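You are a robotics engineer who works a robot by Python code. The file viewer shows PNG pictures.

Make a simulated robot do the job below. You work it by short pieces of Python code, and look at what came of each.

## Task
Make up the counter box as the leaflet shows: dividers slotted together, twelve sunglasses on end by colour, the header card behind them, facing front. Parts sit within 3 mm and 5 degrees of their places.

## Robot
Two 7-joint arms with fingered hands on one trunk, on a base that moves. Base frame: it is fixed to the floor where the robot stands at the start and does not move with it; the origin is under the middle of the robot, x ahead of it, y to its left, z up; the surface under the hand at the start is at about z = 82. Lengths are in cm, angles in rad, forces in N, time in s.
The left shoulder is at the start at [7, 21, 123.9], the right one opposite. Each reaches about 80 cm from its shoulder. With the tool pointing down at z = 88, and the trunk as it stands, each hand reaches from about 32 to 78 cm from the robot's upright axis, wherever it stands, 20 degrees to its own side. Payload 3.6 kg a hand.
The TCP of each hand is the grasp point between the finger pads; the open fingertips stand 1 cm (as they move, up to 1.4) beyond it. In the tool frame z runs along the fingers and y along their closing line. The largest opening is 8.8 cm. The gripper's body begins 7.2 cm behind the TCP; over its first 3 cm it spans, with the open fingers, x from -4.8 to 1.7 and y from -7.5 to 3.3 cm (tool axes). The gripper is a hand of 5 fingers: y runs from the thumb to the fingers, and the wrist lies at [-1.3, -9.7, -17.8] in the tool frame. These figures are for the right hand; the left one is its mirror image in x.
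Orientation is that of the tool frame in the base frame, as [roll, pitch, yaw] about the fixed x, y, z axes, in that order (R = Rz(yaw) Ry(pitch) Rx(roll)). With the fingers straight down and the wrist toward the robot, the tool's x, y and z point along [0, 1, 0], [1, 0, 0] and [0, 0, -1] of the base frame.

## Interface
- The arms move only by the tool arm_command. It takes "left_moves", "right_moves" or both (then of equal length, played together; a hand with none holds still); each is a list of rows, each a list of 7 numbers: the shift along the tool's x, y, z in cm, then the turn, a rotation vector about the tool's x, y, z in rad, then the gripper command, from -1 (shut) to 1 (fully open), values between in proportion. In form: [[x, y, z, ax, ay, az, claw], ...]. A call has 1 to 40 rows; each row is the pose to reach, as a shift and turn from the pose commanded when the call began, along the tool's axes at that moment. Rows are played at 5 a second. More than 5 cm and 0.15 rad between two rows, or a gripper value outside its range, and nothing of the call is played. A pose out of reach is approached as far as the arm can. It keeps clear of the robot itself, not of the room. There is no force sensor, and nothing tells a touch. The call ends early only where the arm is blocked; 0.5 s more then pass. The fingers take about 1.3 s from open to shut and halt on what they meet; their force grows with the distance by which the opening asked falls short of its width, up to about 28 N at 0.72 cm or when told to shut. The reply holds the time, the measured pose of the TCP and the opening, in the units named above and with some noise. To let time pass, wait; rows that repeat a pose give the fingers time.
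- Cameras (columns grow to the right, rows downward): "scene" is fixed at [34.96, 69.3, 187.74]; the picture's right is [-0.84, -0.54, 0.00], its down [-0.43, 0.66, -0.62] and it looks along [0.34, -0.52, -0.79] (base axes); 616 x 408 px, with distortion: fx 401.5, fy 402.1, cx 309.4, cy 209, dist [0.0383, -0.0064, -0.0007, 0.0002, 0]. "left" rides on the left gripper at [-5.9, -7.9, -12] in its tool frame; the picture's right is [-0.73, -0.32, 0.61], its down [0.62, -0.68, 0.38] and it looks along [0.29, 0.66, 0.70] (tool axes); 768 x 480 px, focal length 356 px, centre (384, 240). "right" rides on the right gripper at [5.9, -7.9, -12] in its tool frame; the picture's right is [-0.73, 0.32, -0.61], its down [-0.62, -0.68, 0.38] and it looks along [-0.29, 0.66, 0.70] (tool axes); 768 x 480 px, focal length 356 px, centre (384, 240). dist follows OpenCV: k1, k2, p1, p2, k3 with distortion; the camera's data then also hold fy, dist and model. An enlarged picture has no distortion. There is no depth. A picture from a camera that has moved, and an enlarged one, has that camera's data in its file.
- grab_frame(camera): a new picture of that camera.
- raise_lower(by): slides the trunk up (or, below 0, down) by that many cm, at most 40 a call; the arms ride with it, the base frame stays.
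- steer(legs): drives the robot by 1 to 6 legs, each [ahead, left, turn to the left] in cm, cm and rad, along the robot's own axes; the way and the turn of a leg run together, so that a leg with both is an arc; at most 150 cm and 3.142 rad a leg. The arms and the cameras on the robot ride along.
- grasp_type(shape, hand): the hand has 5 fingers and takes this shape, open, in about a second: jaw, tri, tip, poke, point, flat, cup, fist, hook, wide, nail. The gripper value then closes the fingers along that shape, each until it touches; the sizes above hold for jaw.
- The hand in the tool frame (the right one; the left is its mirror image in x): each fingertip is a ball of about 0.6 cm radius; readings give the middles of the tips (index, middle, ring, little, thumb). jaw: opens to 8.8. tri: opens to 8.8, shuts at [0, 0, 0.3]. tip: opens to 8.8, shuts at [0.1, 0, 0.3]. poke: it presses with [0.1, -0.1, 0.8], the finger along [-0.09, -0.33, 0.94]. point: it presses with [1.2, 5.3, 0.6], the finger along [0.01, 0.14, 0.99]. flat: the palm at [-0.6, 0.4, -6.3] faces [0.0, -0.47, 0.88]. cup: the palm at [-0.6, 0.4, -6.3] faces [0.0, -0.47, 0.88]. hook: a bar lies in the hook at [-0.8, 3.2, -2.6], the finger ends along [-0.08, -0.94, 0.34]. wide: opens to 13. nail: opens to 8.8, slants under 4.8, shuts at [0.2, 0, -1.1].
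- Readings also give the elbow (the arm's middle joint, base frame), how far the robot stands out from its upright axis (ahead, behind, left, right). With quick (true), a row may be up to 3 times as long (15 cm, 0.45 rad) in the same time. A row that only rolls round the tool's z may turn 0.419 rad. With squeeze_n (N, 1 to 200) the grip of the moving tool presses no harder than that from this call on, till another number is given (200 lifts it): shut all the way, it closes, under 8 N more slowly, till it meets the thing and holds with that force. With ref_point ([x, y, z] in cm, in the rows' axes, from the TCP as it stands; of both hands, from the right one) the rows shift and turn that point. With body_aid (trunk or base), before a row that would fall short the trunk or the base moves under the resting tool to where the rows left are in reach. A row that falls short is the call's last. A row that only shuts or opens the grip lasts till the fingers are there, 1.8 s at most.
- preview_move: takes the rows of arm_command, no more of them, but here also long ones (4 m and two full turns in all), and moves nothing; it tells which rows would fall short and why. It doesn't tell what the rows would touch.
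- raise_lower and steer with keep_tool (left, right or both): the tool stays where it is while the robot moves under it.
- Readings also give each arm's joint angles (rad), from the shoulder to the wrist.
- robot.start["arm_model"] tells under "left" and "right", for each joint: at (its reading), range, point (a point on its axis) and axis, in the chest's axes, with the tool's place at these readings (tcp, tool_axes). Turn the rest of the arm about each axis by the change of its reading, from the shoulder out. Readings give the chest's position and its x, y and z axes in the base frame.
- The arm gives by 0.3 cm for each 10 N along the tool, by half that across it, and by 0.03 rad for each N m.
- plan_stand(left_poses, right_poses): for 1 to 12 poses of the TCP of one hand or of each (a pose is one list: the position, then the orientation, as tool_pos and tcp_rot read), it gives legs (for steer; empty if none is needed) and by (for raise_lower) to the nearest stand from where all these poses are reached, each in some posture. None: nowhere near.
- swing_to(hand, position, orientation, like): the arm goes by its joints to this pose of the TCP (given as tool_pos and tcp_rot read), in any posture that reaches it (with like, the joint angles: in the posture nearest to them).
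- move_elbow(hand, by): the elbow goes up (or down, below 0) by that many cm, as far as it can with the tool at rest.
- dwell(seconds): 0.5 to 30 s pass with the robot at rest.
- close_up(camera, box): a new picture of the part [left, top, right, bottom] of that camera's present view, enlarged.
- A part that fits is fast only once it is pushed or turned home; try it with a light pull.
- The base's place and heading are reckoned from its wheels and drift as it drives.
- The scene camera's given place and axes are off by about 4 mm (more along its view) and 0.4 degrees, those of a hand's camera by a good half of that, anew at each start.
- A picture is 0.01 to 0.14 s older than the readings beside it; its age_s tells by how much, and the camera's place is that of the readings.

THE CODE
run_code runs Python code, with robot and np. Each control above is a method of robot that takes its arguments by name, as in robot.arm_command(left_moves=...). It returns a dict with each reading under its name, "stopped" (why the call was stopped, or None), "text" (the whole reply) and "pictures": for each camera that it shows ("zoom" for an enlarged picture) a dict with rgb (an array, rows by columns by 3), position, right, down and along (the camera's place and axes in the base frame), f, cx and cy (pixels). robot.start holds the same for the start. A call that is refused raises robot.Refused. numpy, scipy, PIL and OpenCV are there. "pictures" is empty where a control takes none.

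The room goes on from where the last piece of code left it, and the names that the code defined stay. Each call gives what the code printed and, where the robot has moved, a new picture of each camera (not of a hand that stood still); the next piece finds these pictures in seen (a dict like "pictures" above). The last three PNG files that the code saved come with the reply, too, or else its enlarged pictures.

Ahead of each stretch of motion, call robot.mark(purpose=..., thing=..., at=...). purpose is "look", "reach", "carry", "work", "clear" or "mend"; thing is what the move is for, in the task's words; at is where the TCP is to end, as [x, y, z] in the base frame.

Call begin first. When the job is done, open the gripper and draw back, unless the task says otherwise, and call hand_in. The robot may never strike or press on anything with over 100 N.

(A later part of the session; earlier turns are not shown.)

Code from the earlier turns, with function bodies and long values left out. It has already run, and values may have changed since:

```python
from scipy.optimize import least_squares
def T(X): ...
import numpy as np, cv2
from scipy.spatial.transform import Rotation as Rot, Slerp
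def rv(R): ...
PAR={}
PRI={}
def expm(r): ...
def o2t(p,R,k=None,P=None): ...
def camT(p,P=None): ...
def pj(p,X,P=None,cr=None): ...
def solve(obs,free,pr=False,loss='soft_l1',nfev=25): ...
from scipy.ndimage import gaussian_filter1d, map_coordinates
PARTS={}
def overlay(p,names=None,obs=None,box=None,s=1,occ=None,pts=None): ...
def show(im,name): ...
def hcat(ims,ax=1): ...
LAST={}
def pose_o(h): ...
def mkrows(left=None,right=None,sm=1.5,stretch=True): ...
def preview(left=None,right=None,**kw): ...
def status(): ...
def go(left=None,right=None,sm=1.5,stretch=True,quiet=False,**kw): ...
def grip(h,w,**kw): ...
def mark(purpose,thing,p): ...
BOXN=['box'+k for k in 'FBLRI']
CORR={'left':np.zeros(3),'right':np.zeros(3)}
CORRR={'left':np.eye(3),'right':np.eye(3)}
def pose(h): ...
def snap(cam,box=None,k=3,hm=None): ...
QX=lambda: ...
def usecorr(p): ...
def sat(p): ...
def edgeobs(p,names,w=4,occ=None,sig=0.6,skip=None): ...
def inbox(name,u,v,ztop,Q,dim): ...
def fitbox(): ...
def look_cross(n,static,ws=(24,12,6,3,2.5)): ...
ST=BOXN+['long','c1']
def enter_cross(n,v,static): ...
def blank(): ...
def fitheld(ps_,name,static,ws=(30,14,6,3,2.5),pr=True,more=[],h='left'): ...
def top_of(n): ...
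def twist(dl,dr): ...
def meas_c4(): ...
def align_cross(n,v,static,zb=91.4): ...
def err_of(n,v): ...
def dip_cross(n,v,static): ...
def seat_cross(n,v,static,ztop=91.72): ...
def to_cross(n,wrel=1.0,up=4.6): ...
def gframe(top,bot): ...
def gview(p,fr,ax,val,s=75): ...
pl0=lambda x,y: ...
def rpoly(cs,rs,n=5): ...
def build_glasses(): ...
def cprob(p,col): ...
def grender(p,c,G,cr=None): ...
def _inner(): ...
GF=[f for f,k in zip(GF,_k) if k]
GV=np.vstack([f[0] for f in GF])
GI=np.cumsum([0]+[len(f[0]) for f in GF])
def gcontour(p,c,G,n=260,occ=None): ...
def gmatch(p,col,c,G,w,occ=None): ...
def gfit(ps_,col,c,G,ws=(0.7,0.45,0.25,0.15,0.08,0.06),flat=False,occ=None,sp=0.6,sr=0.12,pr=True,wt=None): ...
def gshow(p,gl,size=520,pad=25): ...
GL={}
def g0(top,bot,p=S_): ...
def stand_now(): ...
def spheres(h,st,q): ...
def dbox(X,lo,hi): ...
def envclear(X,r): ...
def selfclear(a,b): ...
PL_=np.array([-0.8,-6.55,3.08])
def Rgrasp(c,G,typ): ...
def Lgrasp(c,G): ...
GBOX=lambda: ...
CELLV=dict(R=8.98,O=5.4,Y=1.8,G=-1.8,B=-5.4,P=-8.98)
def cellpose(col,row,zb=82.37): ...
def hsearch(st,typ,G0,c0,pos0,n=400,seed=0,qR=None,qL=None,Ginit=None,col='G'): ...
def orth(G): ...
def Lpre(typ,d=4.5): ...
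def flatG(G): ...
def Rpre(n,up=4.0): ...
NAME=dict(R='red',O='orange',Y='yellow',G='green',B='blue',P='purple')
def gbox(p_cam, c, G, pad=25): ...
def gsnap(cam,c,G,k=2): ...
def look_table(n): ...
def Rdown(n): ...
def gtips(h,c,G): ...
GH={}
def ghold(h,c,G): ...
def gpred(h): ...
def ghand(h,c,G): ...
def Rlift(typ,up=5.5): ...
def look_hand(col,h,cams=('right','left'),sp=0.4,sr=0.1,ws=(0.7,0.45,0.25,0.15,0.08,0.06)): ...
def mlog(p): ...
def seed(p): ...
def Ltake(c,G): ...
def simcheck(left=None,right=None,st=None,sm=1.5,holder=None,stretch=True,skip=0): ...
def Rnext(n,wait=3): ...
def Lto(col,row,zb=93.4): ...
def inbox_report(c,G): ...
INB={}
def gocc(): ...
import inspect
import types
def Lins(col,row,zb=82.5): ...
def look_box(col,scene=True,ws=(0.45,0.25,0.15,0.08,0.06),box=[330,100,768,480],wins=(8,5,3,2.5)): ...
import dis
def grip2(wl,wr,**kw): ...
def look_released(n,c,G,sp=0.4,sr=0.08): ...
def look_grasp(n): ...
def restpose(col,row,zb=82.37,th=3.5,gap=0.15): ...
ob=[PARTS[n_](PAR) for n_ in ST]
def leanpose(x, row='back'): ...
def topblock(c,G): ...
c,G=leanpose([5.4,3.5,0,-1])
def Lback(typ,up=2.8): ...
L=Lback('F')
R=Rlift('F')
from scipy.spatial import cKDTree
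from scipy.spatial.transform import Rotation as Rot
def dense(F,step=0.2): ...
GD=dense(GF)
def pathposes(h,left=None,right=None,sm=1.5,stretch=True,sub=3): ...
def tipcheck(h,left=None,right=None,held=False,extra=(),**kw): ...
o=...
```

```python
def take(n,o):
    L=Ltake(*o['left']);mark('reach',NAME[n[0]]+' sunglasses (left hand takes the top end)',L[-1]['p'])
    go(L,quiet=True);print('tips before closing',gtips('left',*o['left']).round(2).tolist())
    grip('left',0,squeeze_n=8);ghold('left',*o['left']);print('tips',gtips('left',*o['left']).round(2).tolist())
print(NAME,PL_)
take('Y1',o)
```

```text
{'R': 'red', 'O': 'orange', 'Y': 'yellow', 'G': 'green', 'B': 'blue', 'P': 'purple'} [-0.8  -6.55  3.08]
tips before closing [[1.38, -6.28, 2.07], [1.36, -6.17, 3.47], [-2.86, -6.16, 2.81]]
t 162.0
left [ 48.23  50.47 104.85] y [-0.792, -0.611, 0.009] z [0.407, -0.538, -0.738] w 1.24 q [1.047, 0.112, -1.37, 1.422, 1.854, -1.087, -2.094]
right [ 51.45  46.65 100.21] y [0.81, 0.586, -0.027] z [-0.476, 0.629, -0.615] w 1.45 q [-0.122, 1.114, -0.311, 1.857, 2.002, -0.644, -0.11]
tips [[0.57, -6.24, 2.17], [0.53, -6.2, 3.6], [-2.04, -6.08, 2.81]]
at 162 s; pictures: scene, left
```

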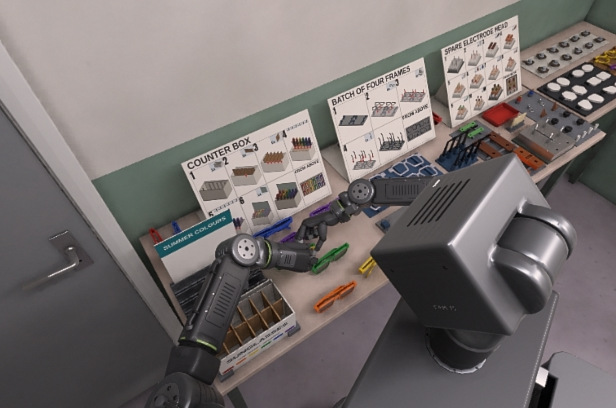

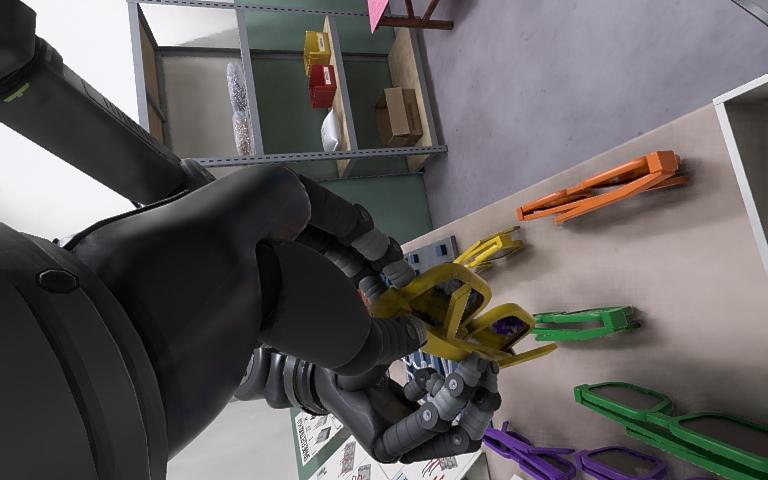

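```python
def release_R(n):
    mark('clear',NAME[n[0]]+' sunglasses (right hand lets go)',pose('right')[0])
    grip('right',3.7,quiet=True)
    o,P_=look_hand(n[0],'left',sp=0.25,sr=0.06);ghold('left',*o['left']);print('tips',gtips('left',*o['left']).round(2).tolist(),'w',LAST['left_width'])
    return o
o=release_R('Y1')
def Lto(col,row,zb=93.0,zm=None):
    c0,G0=gpred('left');c1,G1=restpose(col,row,zb,th=2.0,gap=0.3);Gm=Slerp([0,1],Rot.from_matrix([G0,G1]))(0.8).as_matrix()
    cm=np.array([c1[0]-(0.8 if row=='front' else 0),min(c1[1]-4,54.5),c1[2]+1.6])
    return [dict(wait=1.2),dict(**ghand('left',cm,Gm)),dict(**ghand('left',c1,G1),v=3.6)]
L=Lto('Y','back');R=Rnext('G2')
preview(L,R);s=simcheck(L,R,holder='left');t_=tipcheck('left',L,R,held=True);print(s.round(1)[:, [1,3,4,5,6]].T)
```

```text
gfit [('left', '159/260', 0.029)] moved [-0.25, -0.01, -0.34] [0.2, 2.3, 0.5] sd [0.01, 0.06, 0.04] [0.2, 0.2, 0.4]
gfit [('right', '215/260', 0.026)] moved [0.03, -0.33, -0.14] [0.5, 0.4, 0.7] sd [0.01, 0.03, 0.02] [0.4, 0.1, 0.2]
tips [[0.46, -6.37, 2.29], [0.47, -6.37, 3.72], [-2.13, -6.27, 3.01]] w 1.17
14 rows; every row is in reach
left fingertips at the last pose, as now bent (base frame): [[72.4, 42.2, 106.3], [73.8, 41.6, 106.3], [75.3, 42.7, 112.2], [76.1, 42.2, 112.7], [74.0, 44.2, 106.3]]
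right fingertips at the last pose, as now bent (base frame): [[66.7, 12.4, 89.4], [66.3, 11.1, 89.5], [63.1, 10.6, 94.5], [62.7, 9.7, 95.0], [61.8, 13.1, 89.6]]
sim min [Lmarg Lenv Rmarg Renv self g-hand g-env] [ 0.33 10.73  0.4   4.73  8.51  0.86  0.45] at [13  0 13 13  0  0 13] of 14
left tips/held vs standing pairs: min [9.38 1.21] at [42 42] of 43 start [21.69 20.45]
[[10.7 10.8 11.3 12.  12.6 13.2 13.6 13.9 13.9 13.2 12.7 12.2 11.7 11.5]
 [10.6 12.5 14.3 14.7 14.3 14.  13.6 13.1 12.3 10.9  9.   7.1  5.4  4.7]
 [ 8.5  9.5 11.  12.5 13.8 14.1 14.3 14.3 14.7 15.9 17.5 19.2 21.  21.7]
 [ 0.9  2.4  4.2  5.2  7.3  9.5 12.3 15.3 18.4 19.5 20.8 22.  23.3 23.7]
 [ 7.4  7.4  7.5  7.5  6.2  5.   3.9  3.3  2.7  2.   1.5  1.   0.6  0.5]]
at 164 s; pictures: scene, right, a.png
```

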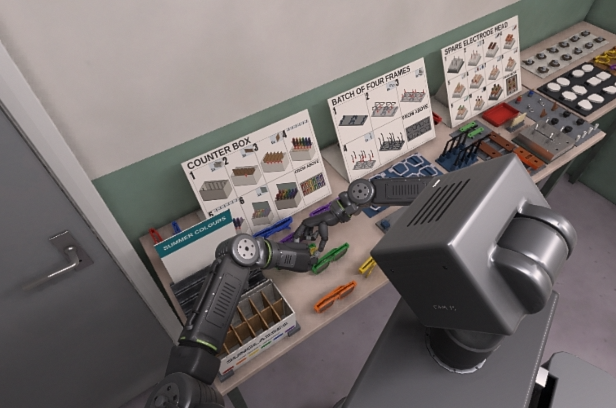

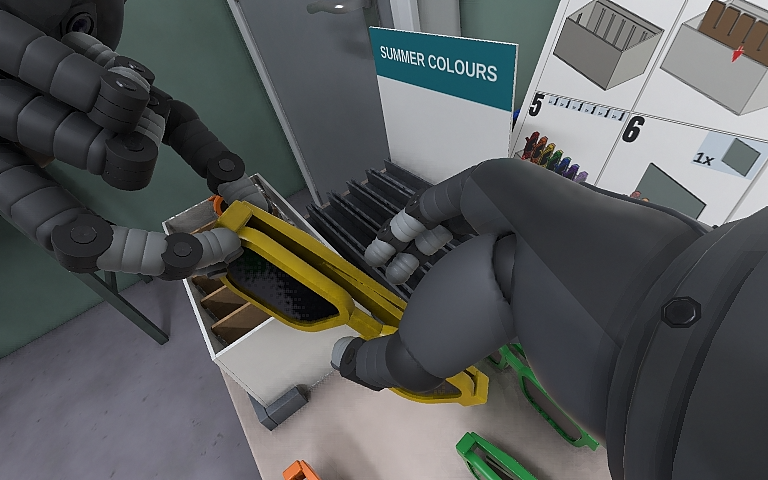

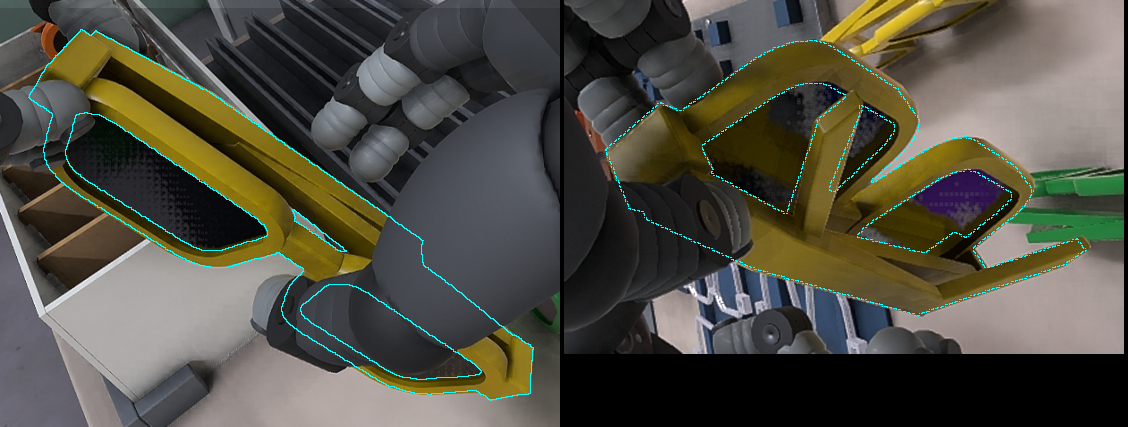

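```python
L=Lto('Y','back',93.2);R=Rnext('G2')
mark('carry','yellow sunglasses over the back yellow cell (right hand goes to the green pair)',L[-1]['p'])
go(L,R)
p=look_table('G2');im1=gshow(p,[GL['G2']],480)
P=look_box('Y');show(im1,'b.png')
```

```text
t 167.2
left [ 51.06  68.85 106.94] y [-0.014, -1.0, -0.016] z [0.062, 0.016, -0.998] w 1.17 q [1.283, 0.379, -1.435, 1.436, 1.812, -1.169, -1.079]
right [54.01 37.13 89.74] y [0.993, 0.121, 0.001] z [0.001, -0.004, -1.0] w 3.42 q [-0.162, 1.056, -0.503, 2.044, 0.138, -0.997, 1.239]
gfit [('right', '170/260', 0.029)] moved [-0.01, -0.18, -0.18] [-2.4, -1.7, -1.8] sd [0.03, 0.01, 0.06] [0.6, 0.3, 0.3]
G2 [53.1  36.76 82.01] f [-0.995, -0.09, -0.038] t [-0.039, 0.009, 0.999]
box edges [20, 12] rms 0.45 corr [ 0.05 -0.06  0.06] [47.967, 67.613, 0.013]
gfit [('left', '140/260', 0.041), ('scene', '140/260', 0.062)] moved [0.12, 0.02, -0.02] [-0.0, -1.1, 0.2] sd [0.01, 0.01, 0.02] [0.1, 0.1, 0.2]
centre [  2.49   1.52 100.25] low part u 0.57..4.81 v 0.36..2.70 zmin 93.27 rot [ 0.1 -3.1 -0.1]
at 167 s; pictures: scene, right, left, a.png, b.png
```

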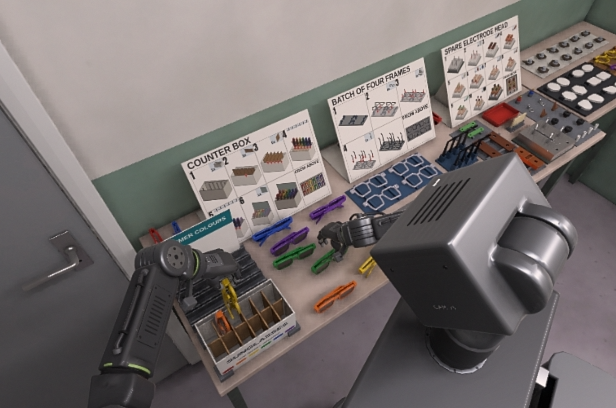

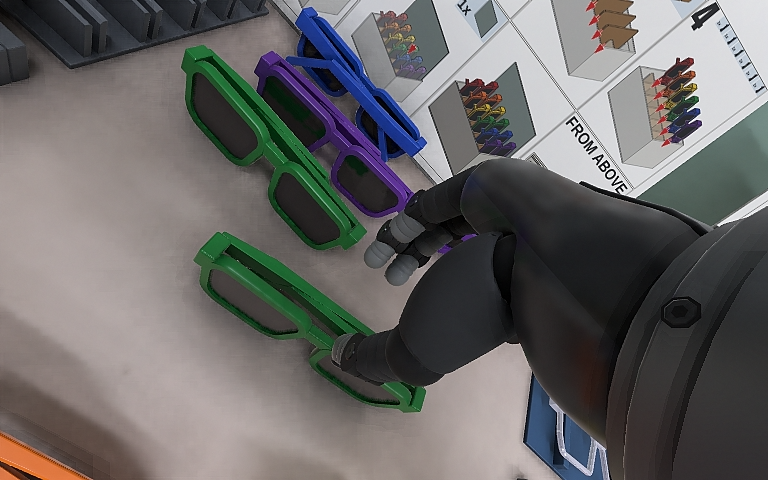

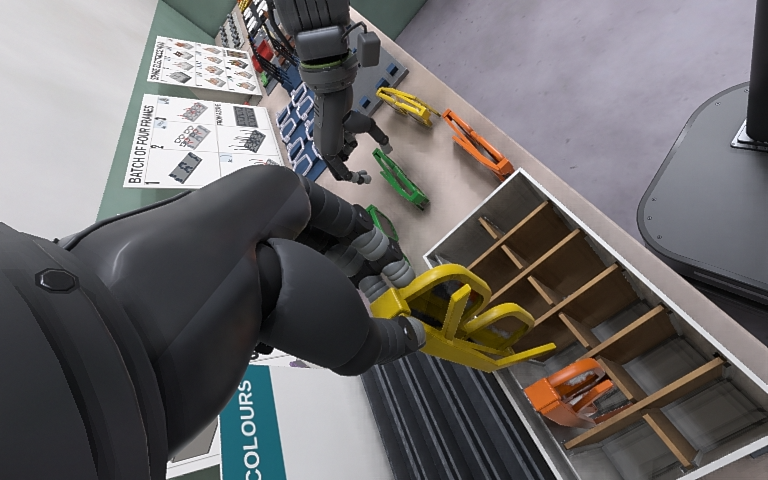

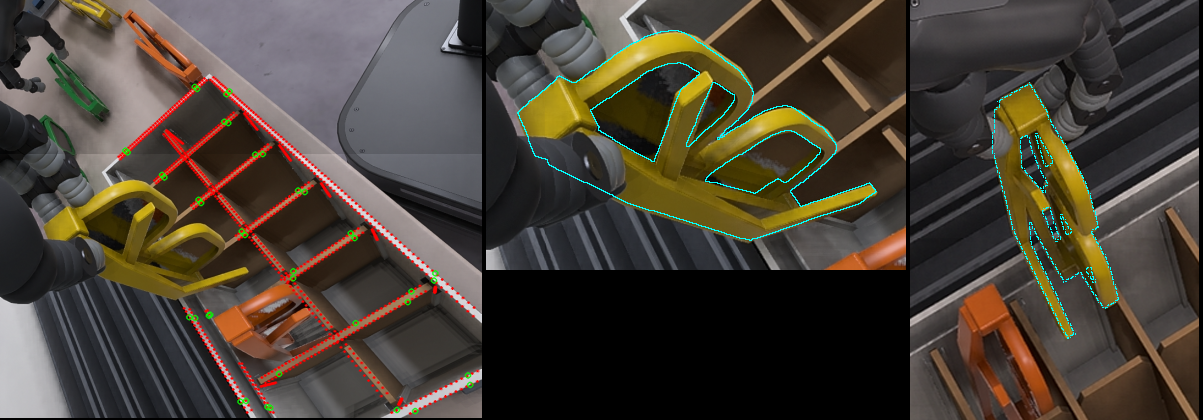

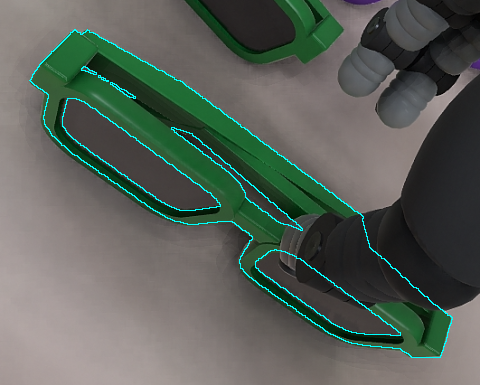

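```python
def Lins(col,row,zb=82.27,th=3.0,gap=0.2):
    P_=lambda z,t=th,g=gap:ghand('left',*restpose(col,row,z,th=t,gap=g))
    return [dict(**P_(92.6 if row=='back' else 92.9,2.2,0.3),v=1.0,a=0.04),dict(**P_(90.3,2.4,0.3),v=1.2),dict(**P_(zb+1.3,th,gap+0.05),v=2.2),dict(**P_(zb),v=0.7)]
def insert(n,row,nxt=None,**kw):
    L=Lins(n[0],row,**kw);R=Rdown(nxt) if nxt else None
    tipcheck('left',L,R,held=True)
    mark('carry',NAME[n[0]]+' sunglasses into the %s %s cell'%(row,NAME[n[0]])+(' (right hand reaches the %s pair)'%NAME[nxt[0]] if nxt else ''),L[-1]['p'])
    go(L,R);return look_box(n[0])
P=insert('Y1','back','G2')
```

```text
left tips/held vs standing pairs: min [0.83 1.21] at [24  9] of 31 start [9.76 1.47]
t 169.5
left [50.58 68.96 96.04] y [-0.014, -1.0, -0.011] z [0.063, 0.011, -0.998] w 1.04 q [1.119, 0.326, -1.506, 1.258, 1.778, -1.044, -1.271]
right [54.42 36.75 85.66] y [0.996, 0.094, -0.001] z [-0.0, -0.003, -1.0] w 3.42 q [-0.138, 0.972, -0.552, 1.904, 0.07, -0.925, 1.253]
box edges [19, 12] rms 0.66 corr [0.12 0.11 0.03] [47.967, 67.614, 0.013]
gfit [('left', '112/247', 0.033), ('scene', '124/260', 0.057)] moved [-0.16, -0.07, -0.14] [0.0, 2.7, -1.4] sd [0.02, 0.01, 0.02] [0.1, 0.3, 0.2]
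centre [ 1.97  1.81 89.19] low part u -0.08..4.03 v 0.57..3.00 zmin 82.18 rot [-0.2 -0.4 -1.3]
at 170 s; pictures: scene, right, left, a.png
```

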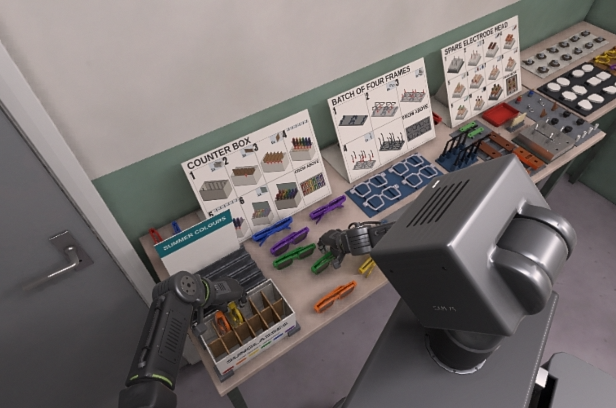

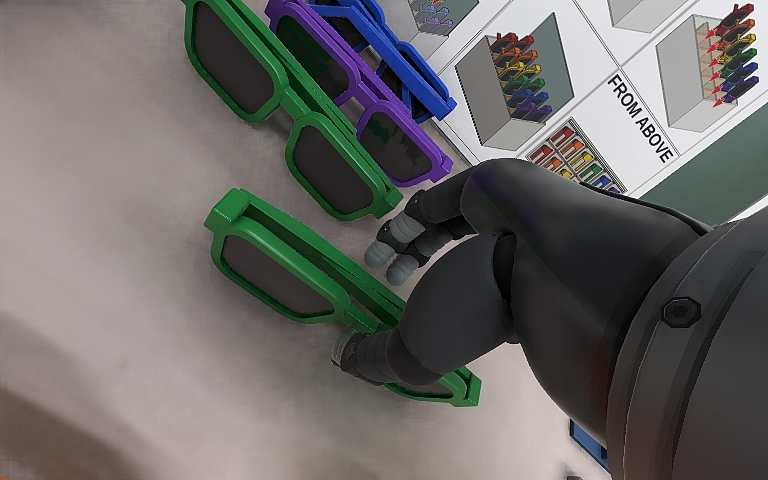

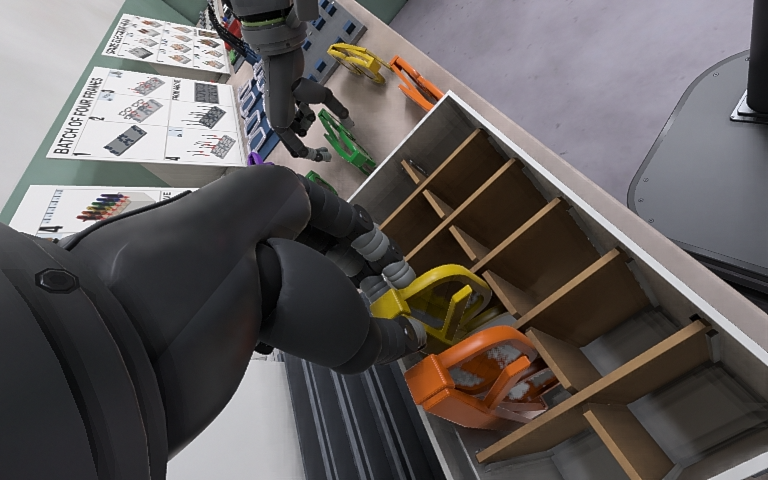

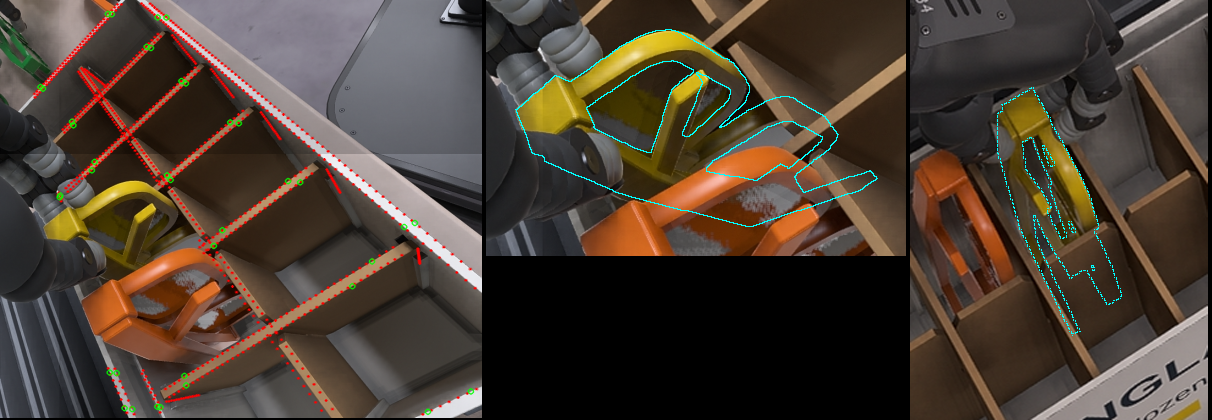

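```python
def rimscore(p,names=('boxF','boxB','boxL','boxR')+tuple(ST[5:]),occ=None):
    # brightness of the walls' top faces against the strips beside them
    g=cv2.GaussianBlur(p['rgb'].astype(np.float32).mean(2),(0,0),0.7);S=[]
    for n_ in names:
        R_,c_,h_=PARTS[n_](PAR);a_=int(np.argmax(h_[:2]));b_=1-a_;t=np.linspace(-0.93,0.93,60)[:,None]
        X=c_+R_[:,2]*h_[2]+t*R_[:,a_]*h_[a_];S.append((X,R_[:,b_]*h_[b_],1.0 if n_.startswith('box') else 0.6))
    return g,S
def coarse(p,rng=0.4):
    g,S=rimscore(p);H,W=g.shape;best=[]
    def val(X):
        q=pj(p,X);ok=(q[:,0]>1)&(q[:,0]<W-2)&(q[:,1]>1)&(q[:,1]<H-2);return map_coordinates(g,[q[:,1],q[:,0]],order=1),ok
    for du in np.arange(-rng,rng+.01,0.05):
        for dv in np.arange(-rng,rng+.01,0.05):
            s=0;d=-np.array([du,dv,0])
            for X,n_,w in S:
                m1,o1=val(X+d+0.6*n_);m2,o2=val(X+d-0.6*n_);a1,o3=val(X+d+1.4*n_);a2,o4=val(X+d-1.4*n_);ok=o1&o2&o3&o4
                s+=w*np.sum(np.clip(np.minimum(m1-a1,m2-a2),-10,25)[ok])
            best.append((s,du,dv))
    best.sort(reverse=True);return np.array([best[0][1],best[0][2],0]),best[:3]
CORR['left'][:]=0;CORRR['left']=np.eye(3)
pl=snap('left',[330,100,768,480],2);pl['hm']='half'
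import time;t0=time.time();d,b=coarse(pl);print(d,b,time.time()-t0,PAR[pl['pid']])
C0=camT(pl);print(C0)
PAR[pl['pid']][:3]+=[0.1,0,0];print(camT(pl));PAR[pl['pid']][:3]-=[0.1,0,0]
```

```text
[0.2 0.1 0. ] [(np.float32(5484.586), np.float64(0.19999999999999984), np.float64(0.09999999999999987)), (np.float32(5433.9756), np.float64(0.19999999999999984), np.float64(0.04999999999999988)), (np.float32(5418.986), np.float64(0.1499999999999998), np.float64(0.09999999999999987))] 3.397197961807251 [-0.06  0.03  0.12  0.    0.   -0.  ]
(array([ 44.02,  77.03, 107.95]), array([[-0.69,  0.65,  0.32],
       [ 0.34,  0.67, -0.66],
       [-0.64, -0.34, -0.68]]))
Traceback (most recent call last):
  File "code116", line 24, in <module>
    PAR[pl['pid']][:3]+=[0.1,0,0];print(camT(pl));PAR[pl['pid']][:3]-=[0.1,0,0]
                                        ~~~~^^^^
ValueError: setting an array element with a sequence. The requested array has an inhomogeneous shape after 2 dimensions. The detected shape was (2, 3) + inhomogeneous part.
at 170 s; pictures: 664_zoom.png, 665_zoom.png, 666_zoom.png
```

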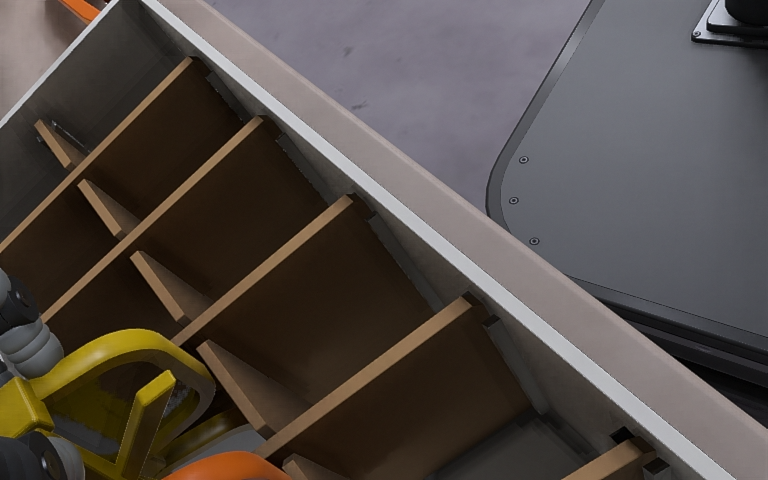

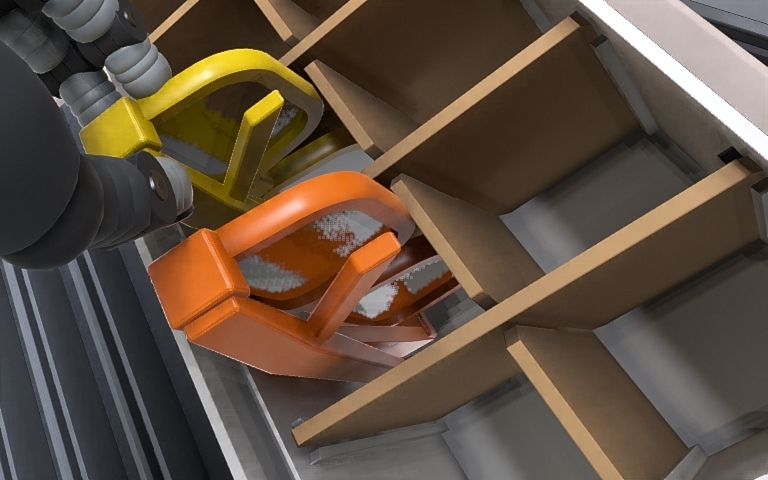

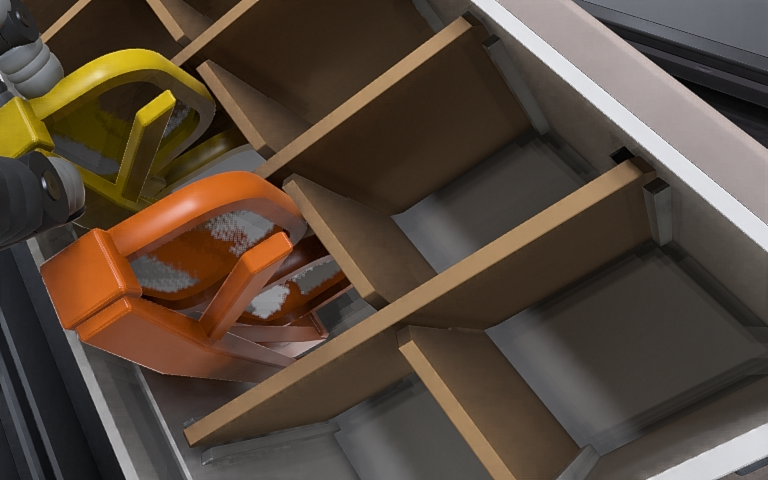

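```python
PAR[pl['pid']][:3]-=[0.1,0,0]
def shiftcam(p,d):
    k=p['pid'];x0=PAR[k].copy();c0=camT(p)[0];J=[]
    for i in range(3):
        PAR[k]=x0.copy();PAR[k][i]+=0.1;J.append((camT(p)[0]-c0)/0.1)
    PAR[k]=x0.copy();PAR[k][:3]+=np.linalg.solve(np.array(J).T,d)
def coarse(p,rng=0.4):
    g,S=rimscore(p);H,W=g.shape;best=[];cr=camT(p)
    X=np.array([[X_+k*n_ for k in(0.6,-0.6,1.4,-1.4)] for X_,n_,w in S]);wt=np.array([w for _,_,w in S])[:,None]
    for du in np.arange(-rng,rng+.01,0.05):
        for dv in np.arange(-rng,rng+.01,0.05):
            q=pj(p,X.reshape(-1,3)-[du,dv,0],cr=cr);ok=((q[:,0]>1)&(q[:,0]<W-2)&(q[:,1]>1)&(q[:,1]<H-2)).reshape(X.shape[:3]).all(1)
            v=map_coordinates(g,[q[:,1],q[:,0]],order=1).reshape(X.shape[:3])
            best.append((float(np.sum(wt*ok*np.clip(np.minimum(v[:,0]-v[:,2],v[:,1]-v[:,3]),-10,25))),du,dv))
    best.sort(reverse=True);return np.array([best[0][1],best[0][2],0])
def locate_left(scene=True,box=[330,100,768,480],wins=(4,3,2.5),held=True):
    CORR['left'][:]=0;CORRR['left']=np.eye(3)
    pl=snap('left',box,2);pl['hm']='half';P=[pl];shiftcam(pl,coarse(pl))
    if scene: ps=snap('scene',SBOX,5);P.append(ps)
    occ=list(ST)
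    if held:
        c,G=gpred('left');PARTS['held']=lambda P_,c=c,G=G:(G,c+G@[-1.15,0,2.05],np.array([1.35,7.1,2.2]));occ+=['held']
    for k,(R_,c_,h_) in enumerate(gocc()): PARTS['g%d'%k]=lambda P_,a=(R_,c_,h_):a
    occ+=['g%d'%k for k in range(len(INB))];PRI['box']=(PAR['box'].copy(),np.array([.05,.05,.003]))
    for w in wins:
        Es=edgeobs(pl,BOXN+ST[6:],w,occ=occ,sig=max(.6,w/5),skip=lambda n,ax,s1,s2:(ax==2 or s2<0))
        Es=[o_ if o_[2].info[0].startswith('box') else o_[:4]+(o_[4]*2.5,) for o_ in Es]
        if scene: Es+=edgeobs(ps,BOXN,max(2,w/1.5),occ=occ,sig=max(.6,w/5))
        rr=solve(Es,[pl['pid']]+(['box'] if scene else []))
    usecorr(pl);print('box edges',[sum(o_[1] is p for o_ in Es) for p in P],'rms %.2f'%np.sqrt(np.mean(rr**2)),'corr',CORR['left'],PAR['box'].round(3).tolist())
    return P,overlay(pl,ST,Es,s=0.55,occ=occ)
SBOX=[185,250,308,385]
def look_box(col,scene=True,ws=(0.45,0.25,0.15,0.08,0.06),sr=0.03,upd_=True,**kw):
    P,im=locate_left(scene,**kw);pl=P[0]
    c,G=gpred('left');ob=[PARTS[n_](PAR) for n_ in ST]+gocc();print('by the hand: ',end='');inbox_report(c,G)
    c,G,_=gfit(P,col,c,G,ws=ws,sp=0.15,sr=sr,occ=ob);inbox_report(c,G)
    if upd_: ghold('left',c,G)
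    show(hcat([im,gshow(pl,[(c,G)],420)]+([gshow(P[1],[(c,G)],420,60)] if scene else [])),'a.png');return P
P=look_box('Y')
c,G=INB['O2'];pl=gsnap('left',c,G,2);pl['hm']='half';ob=[PARTS[n_](PAR) for n_ in ST]
c,G,_=gfit([pl,P[1]],'O',c,G,sp=0.2,sr=0.04,occ=ob,ws=(0.25,0.15,0.08,0.06));inbox_report(c,G);show(gshow(pl,[(c,G)],600),'b.png')
```

```text
Traceback (most recent call last):
  File "code117", line 39, in <module>
    P=look_box('Y')
  File "code117", line 34, in look_box
    P,im=locate_left(scene,**kw);pl=P[0]
         ~~~~~~~~~~~^^^^^^^^^^^^
  File "code117", line 18, in locate_left
    pl=snap('left',box,2);pl['hm']='half';P=[pl];shiftcam(pl,coarse(pl))
  File "code89", line 9, in seed
    mlog(p);P=dict(PAR);P[p['pid']]=np.zeros(6);P['he_'+h]=np.zeros(6);C0_,R0=camT(p,P);pp,R=pose(h)
                                                                              ~~~~^^^^^
ValueError: setting an array element with a sequence. The requested array has an inhomogeneous shape after 2 dimensions. The detected shape was (2, 3) + inhomogeneous part.
at 170 s; pictures: 668_zoom.png, 669_zoom.png, 670_zoom.png
```

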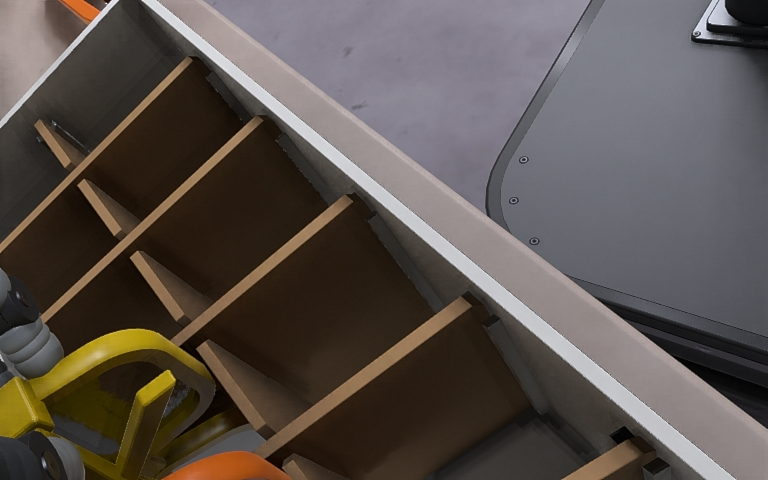

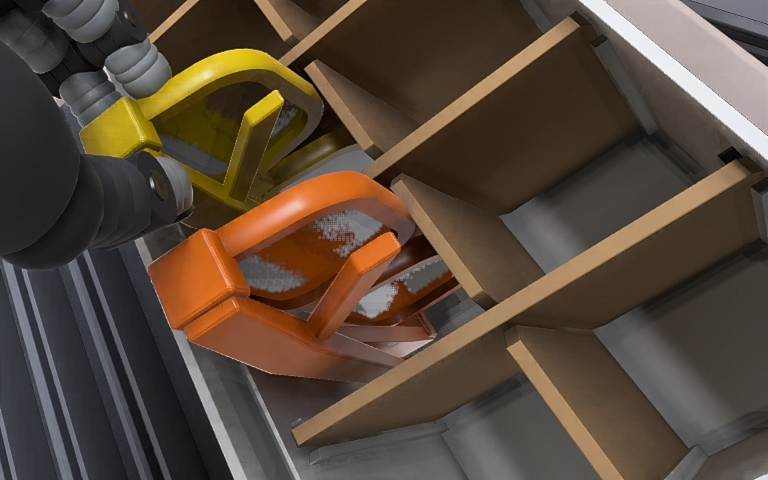

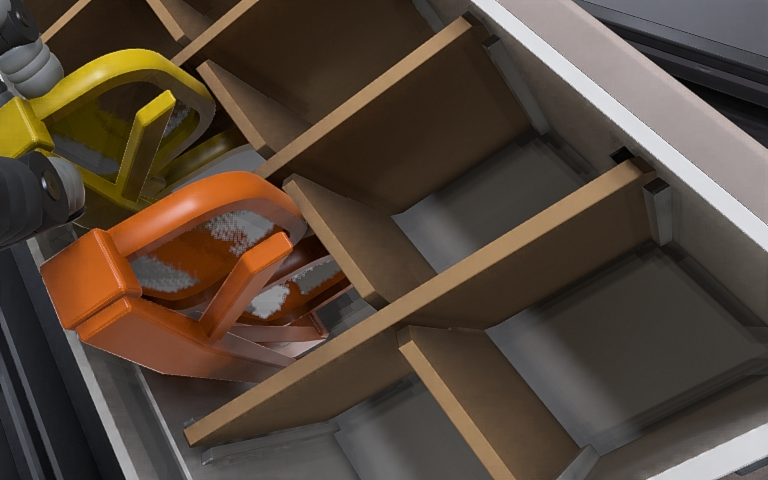

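```python
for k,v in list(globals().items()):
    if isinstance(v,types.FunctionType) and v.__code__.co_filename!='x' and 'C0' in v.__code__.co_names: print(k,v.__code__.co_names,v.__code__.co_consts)
dis.dis(o2t)
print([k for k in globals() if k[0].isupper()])
```

```text
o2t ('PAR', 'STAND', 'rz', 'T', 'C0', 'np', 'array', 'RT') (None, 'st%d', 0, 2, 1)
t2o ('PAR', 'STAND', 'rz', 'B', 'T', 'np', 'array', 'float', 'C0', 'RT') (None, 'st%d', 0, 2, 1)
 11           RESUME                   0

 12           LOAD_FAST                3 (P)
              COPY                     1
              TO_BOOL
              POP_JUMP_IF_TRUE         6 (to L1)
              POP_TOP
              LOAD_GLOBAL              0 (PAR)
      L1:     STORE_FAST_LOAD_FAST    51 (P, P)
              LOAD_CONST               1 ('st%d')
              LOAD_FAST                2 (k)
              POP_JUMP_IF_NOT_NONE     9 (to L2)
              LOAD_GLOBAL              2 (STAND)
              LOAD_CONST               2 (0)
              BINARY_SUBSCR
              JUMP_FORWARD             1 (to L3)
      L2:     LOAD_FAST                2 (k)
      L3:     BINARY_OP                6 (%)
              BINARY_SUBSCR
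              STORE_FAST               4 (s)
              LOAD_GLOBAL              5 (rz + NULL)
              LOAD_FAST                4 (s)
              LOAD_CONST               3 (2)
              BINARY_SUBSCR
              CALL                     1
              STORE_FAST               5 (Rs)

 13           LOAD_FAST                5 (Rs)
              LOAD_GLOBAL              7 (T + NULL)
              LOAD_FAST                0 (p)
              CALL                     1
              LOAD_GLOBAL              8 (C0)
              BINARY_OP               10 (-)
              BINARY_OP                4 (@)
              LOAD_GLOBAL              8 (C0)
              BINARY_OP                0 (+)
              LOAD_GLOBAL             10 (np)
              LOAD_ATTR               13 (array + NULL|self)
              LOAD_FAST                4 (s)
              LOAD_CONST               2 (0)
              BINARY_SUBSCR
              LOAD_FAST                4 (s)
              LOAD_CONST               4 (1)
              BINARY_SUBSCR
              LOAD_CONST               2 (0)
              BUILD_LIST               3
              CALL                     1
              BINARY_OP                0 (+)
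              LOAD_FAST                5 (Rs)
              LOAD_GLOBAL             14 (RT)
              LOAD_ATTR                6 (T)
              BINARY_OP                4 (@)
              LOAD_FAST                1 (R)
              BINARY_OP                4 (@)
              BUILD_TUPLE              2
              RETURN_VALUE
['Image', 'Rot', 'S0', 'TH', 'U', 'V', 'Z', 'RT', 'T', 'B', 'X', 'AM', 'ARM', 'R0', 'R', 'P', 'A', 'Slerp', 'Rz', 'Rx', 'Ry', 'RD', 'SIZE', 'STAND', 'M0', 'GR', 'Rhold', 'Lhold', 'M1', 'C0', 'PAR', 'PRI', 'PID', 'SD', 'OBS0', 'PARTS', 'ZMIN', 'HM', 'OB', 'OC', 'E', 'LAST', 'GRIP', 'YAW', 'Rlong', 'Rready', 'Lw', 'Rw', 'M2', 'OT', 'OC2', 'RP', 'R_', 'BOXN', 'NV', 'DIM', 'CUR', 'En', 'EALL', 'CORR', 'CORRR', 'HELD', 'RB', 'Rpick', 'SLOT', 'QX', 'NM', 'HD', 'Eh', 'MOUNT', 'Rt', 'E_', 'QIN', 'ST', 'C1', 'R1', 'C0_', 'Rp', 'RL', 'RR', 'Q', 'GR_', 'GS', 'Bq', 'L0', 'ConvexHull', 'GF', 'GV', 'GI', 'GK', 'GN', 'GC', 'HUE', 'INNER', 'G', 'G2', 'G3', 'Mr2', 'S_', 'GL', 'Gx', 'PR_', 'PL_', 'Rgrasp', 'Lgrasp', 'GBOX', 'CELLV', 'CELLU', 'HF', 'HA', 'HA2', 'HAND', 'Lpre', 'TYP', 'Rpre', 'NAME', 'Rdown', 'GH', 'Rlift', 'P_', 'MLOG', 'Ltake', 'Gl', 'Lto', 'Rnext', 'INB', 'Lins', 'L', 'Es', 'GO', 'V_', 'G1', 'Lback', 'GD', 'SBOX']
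at 170 s; pictures: none, as the robot has not moved
```

```python
saved=C0
def fC(x):
    global C0
    C0=np.array([x[0],x[1],0.]);return (camT(pl)[0]-saved[0])[:2]*1000
r_=least_squares(fC,[30,50]);print(r_.x,r_.fun);C0=np.array([round(r_.x[0],3),round(r_.x[1],3),0.]);print(C0,camT(pl)[0]-saved[0]);status();blank()
```

```text
[48.3 67.7] [ 0. -0.]
[48.3 67.7  0. ] [0. 0. 0.]
left [50.53 69.02 95.98] y [-0.015, -1.0, -0.012] z [0.058, 0.011, -0.998] w 1.04 q [1.119, 0.326, -1.506, 1.258, 1.778, -1.044, -1.271]
right [54.42 36.75 85.66] y [0.996, 0.094, -0.001] z [-0.0, -0.003, -1.0] w 3.42 q [-0.138, 0.972, -0.552, 1.904, 0.07, -0.925, 1.253]
at 170 s; pictures: z.png
```

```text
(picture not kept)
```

```python
def _names(co):
    s={i.argval for i in dis.get_instructions(co) if i.opname=='LOAD_GLOBAL'}
    for k in co.co_consts:
        if isinstance(k,types.CodeType): s|=_names(k)
    return s
used=set()
for k,v in list(globals().items()):
    if isinstance(v,types.FunctionType) and v.__globals__ is globals(): used|=_names(v.__code__)
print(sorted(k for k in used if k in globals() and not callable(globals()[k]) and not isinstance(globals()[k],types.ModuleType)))
P=look_box('Y')
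c,G=INB['O2'];pl=gsnap('left',c,G,2);pl['hm']='half';ob=[PARTS[n_](PAR) for n_ in ST]
c,G,_=gfit([pl,P[1]],'O',c,G,sp=0.2,sr=0.04,occ=ob,ws=(0.25,0.15,0.08,0.06));inbox_report(c,G);show(gshow(pl,[(c,G)],600),'b.png')
```

```text
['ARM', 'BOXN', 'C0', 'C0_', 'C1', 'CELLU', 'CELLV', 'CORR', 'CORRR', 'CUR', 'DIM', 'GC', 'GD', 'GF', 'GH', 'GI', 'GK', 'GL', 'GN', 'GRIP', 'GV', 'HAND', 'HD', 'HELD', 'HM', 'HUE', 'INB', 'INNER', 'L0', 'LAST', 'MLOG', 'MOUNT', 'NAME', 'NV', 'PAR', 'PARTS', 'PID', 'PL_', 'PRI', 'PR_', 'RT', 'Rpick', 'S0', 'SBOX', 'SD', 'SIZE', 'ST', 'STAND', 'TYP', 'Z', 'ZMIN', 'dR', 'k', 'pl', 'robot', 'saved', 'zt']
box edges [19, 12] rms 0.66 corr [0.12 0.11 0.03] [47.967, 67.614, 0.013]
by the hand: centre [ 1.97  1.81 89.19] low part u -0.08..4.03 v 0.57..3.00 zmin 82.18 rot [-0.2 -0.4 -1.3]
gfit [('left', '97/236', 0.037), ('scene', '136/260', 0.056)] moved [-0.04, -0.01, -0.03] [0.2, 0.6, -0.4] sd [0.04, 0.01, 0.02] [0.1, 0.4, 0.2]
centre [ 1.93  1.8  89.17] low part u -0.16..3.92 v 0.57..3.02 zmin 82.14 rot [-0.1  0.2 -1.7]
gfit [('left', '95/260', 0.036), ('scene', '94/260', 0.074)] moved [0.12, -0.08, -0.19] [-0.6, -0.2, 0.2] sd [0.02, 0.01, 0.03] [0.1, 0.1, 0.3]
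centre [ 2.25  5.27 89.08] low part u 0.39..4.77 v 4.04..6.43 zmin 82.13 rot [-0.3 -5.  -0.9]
at 170 s; pictures: a.png, b.png
```

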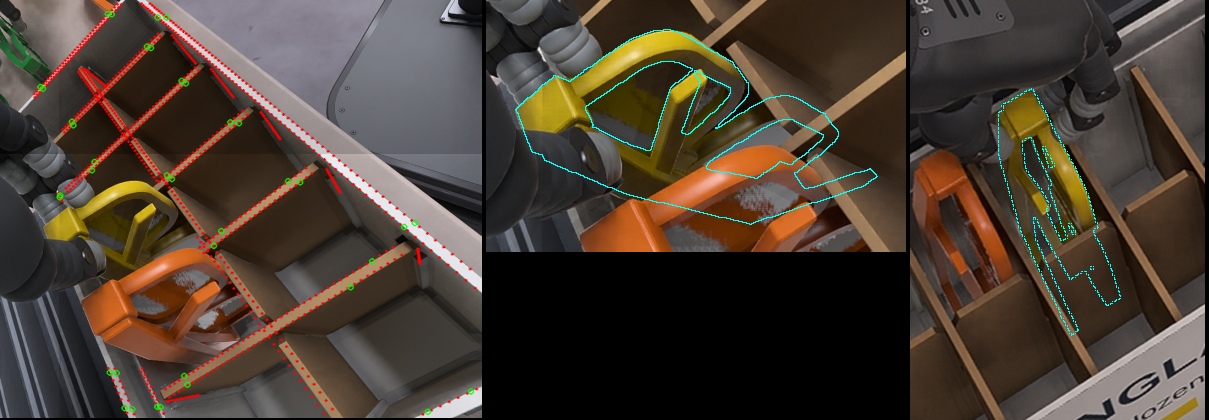

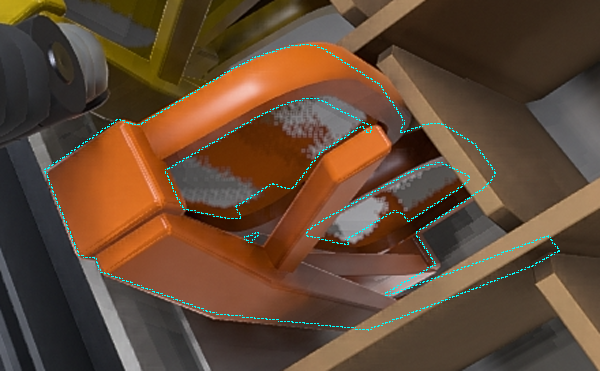

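```python
def letgo(n,row,nxt=None,w=2.0):
    c,G=gpred('left')
    if nxt:
        mark('reach',NAME[nxt[0]]+' sunglasses (left hand lets go of the %s pair)'%NAME[n[0]],pose('right')[0]);grip2(w,0,squeeze_n=8)
    else:
        mark('clear',NAME[n[0]]+' sunglasses',pose('left')[0]);grip('left',w)
    ims=look_released(n,*leanpose([CELLV[n[0]],3.5,0,0],row),sp=0.2,sr=0.03);print('top block',topblock(*INB[n]))
    show(hcat(ims+(look_grasp(nxt) if nxt else [])),'a.png')
print(CELLV)
letgo('Y1','back','G2')
```

```text
{'R': 8.98, 'O': 5.4, 'Y': 1.8, 'G': -1.8, 'B': -5.4, 'P': -8.98}
t 171.2
left [50.62 69.11 95.69] y [-0.013, -1.0, -0.012] z [0.062, 0.011, -0.998] w 2.06 q [1.117, 0.325, -1.506, 1.258, 1.777, -1.044, -1.271]
right [54.42 36.9  85.56] y [0.996, 0.094, -0.001] z [-0.0, -0.003, -1.0] w 1.75 q [-0.138, 0.97, -0.553, 1.904, 0.068, -0.927, 1.253]
gfit [('left', '100/257', 0.033), ('scene', '114/260', 0.057)] moved [0.03, -0.06, -0.28] [0.5, -0.2, -2.1] sd [0.05, 0.01, 0.02] [0.1, 0.5, 0.3]
centre [ 2.08  1.75 89.04] low part u 0.14..4.45 v 0.55..3.03 zmin 82.06 rot [ 0.4 -3.7 -2.1]
top block [ 2.83  1.13 96.12]
gfit [('right', '243/260', 0.025)] moved [0.31, 0.14, 0.09] [-0.3, 3.9, -0.4] sd [0.02, 0.01, 0.03] [0.3, 0.2, 0.2]
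tips in glasses frame [[-2.46, -0.65, 3.13], [-2.59, 0.8, 3.11], [0.52, 0.04, 3.25]]
at 171 s; pictures: scene, right, left, a.png
```

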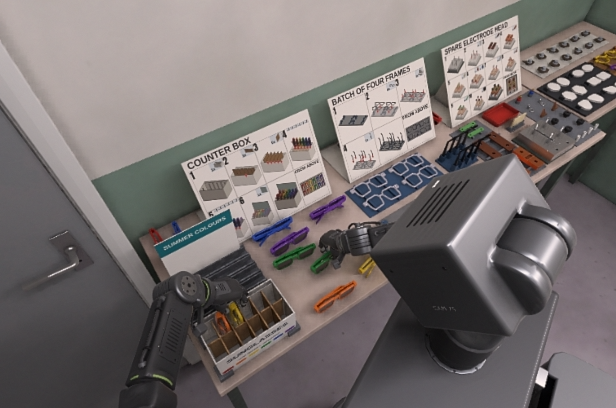

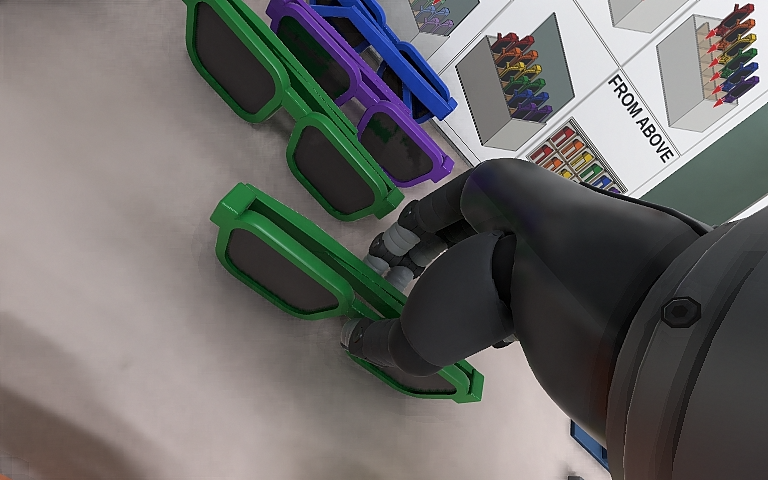

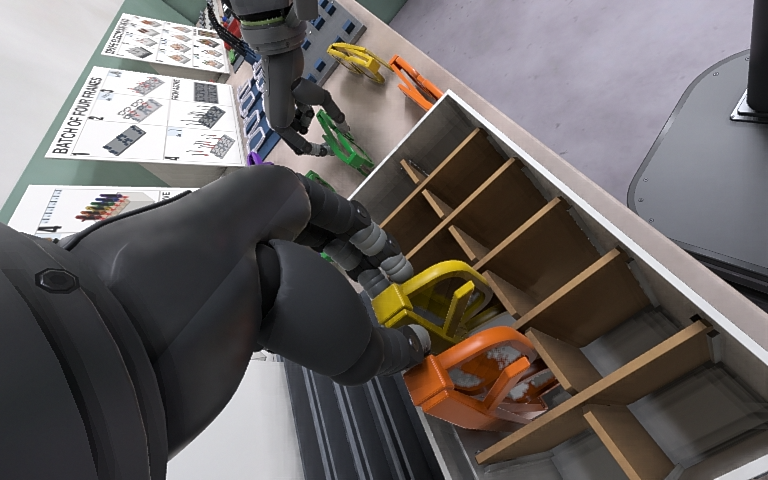

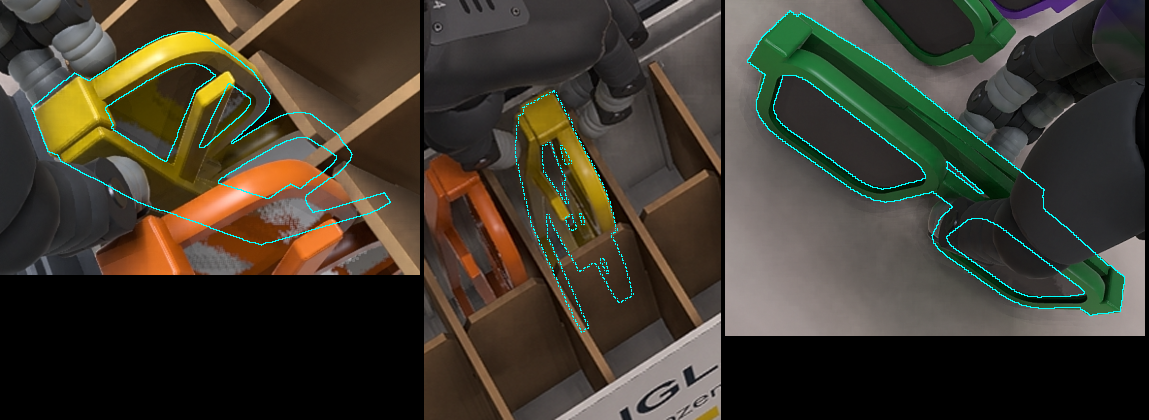

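```python
print(CORR,{h:rv(CORRR[h]) for h in CORRR})
for h in('left','right'): print(h,T(LAST[h+'_tool_pos']),pose(h)[0],pose_o(h)[0])
print([ (k,v) for k,v in LAST.items() if 'chest' in k])
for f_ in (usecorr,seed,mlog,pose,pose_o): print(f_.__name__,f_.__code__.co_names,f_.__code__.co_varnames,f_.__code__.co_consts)
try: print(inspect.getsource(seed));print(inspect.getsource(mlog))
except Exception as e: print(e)
dis.dis(usecorr)
```

```text
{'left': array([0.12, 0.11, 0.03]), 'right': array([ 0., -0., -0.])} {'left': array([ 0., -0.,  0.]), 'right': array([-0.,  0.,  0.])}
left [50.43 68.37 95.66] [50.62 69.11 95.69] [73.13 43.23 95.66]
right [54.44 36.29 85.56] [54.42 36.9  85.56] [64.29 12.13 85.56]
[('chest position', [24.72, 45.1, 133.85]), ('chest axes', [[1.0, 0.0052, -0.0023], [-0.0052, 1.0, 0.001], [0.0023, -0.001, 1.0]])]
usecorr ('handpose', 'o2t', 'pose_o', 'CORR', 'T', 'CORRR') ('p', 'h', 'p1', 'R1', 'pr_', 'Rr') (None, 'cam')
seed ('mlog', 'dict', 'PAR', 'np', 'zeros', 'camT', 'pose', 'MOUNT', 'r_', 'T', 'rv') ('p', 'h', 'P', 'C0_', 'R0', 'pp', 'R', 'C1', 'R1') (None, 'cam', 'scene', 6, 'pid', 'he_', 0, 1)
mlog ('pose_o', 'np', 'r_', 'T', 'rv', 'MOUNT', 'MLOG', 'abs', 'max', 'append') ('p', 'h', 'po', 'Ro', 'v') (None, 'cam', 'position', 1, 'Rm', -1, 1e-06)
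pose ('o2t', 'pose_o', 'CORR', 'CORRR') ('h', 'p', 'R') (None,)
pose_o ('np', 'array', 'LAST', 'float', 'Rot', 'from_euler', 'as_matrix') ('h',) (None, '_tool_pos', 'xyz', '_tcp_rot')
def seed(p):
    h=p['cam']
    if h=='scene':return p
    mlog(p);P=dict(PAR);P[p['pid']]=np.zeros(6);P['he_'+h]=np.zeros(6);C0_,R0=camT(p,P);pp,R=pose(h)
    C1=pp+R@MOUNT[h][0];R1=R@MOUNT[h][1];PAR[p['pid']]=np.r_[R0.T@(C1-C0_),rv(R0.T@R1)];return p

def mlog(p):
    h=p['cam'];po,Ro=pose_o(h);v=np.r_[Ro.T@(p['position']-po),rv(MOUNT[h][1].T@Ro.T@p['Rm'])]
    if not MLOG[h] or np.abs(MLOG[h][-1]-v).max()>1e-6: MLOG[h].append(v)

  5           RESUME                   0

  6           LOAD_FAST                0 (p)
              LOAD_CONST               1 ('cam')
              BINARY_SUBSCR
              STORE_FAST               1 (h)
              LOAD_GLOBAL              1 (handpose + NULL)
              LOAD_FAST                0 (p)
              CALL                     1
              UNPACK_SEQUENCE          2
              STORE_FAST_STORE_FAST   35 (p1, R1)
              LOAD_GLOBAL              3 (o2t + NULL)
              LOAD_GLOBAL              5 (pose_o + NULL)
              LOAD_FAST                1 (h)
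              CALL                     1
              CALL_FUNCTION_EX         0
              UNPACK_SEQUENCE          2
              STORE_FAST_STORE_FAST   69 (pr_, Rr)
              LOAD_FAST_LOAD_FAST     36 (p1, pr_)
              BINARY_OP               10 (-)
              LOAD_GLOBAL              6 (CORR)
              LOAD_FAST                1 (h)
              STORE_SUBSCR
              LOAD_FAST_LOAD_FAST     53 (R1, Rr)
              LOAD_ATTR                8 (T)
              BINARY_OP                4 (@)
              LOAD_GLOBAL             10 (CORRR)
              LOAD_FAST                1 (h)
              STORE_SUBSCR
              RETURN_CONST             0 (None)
at 171 s; pictures: none, as the robot has not moved
```

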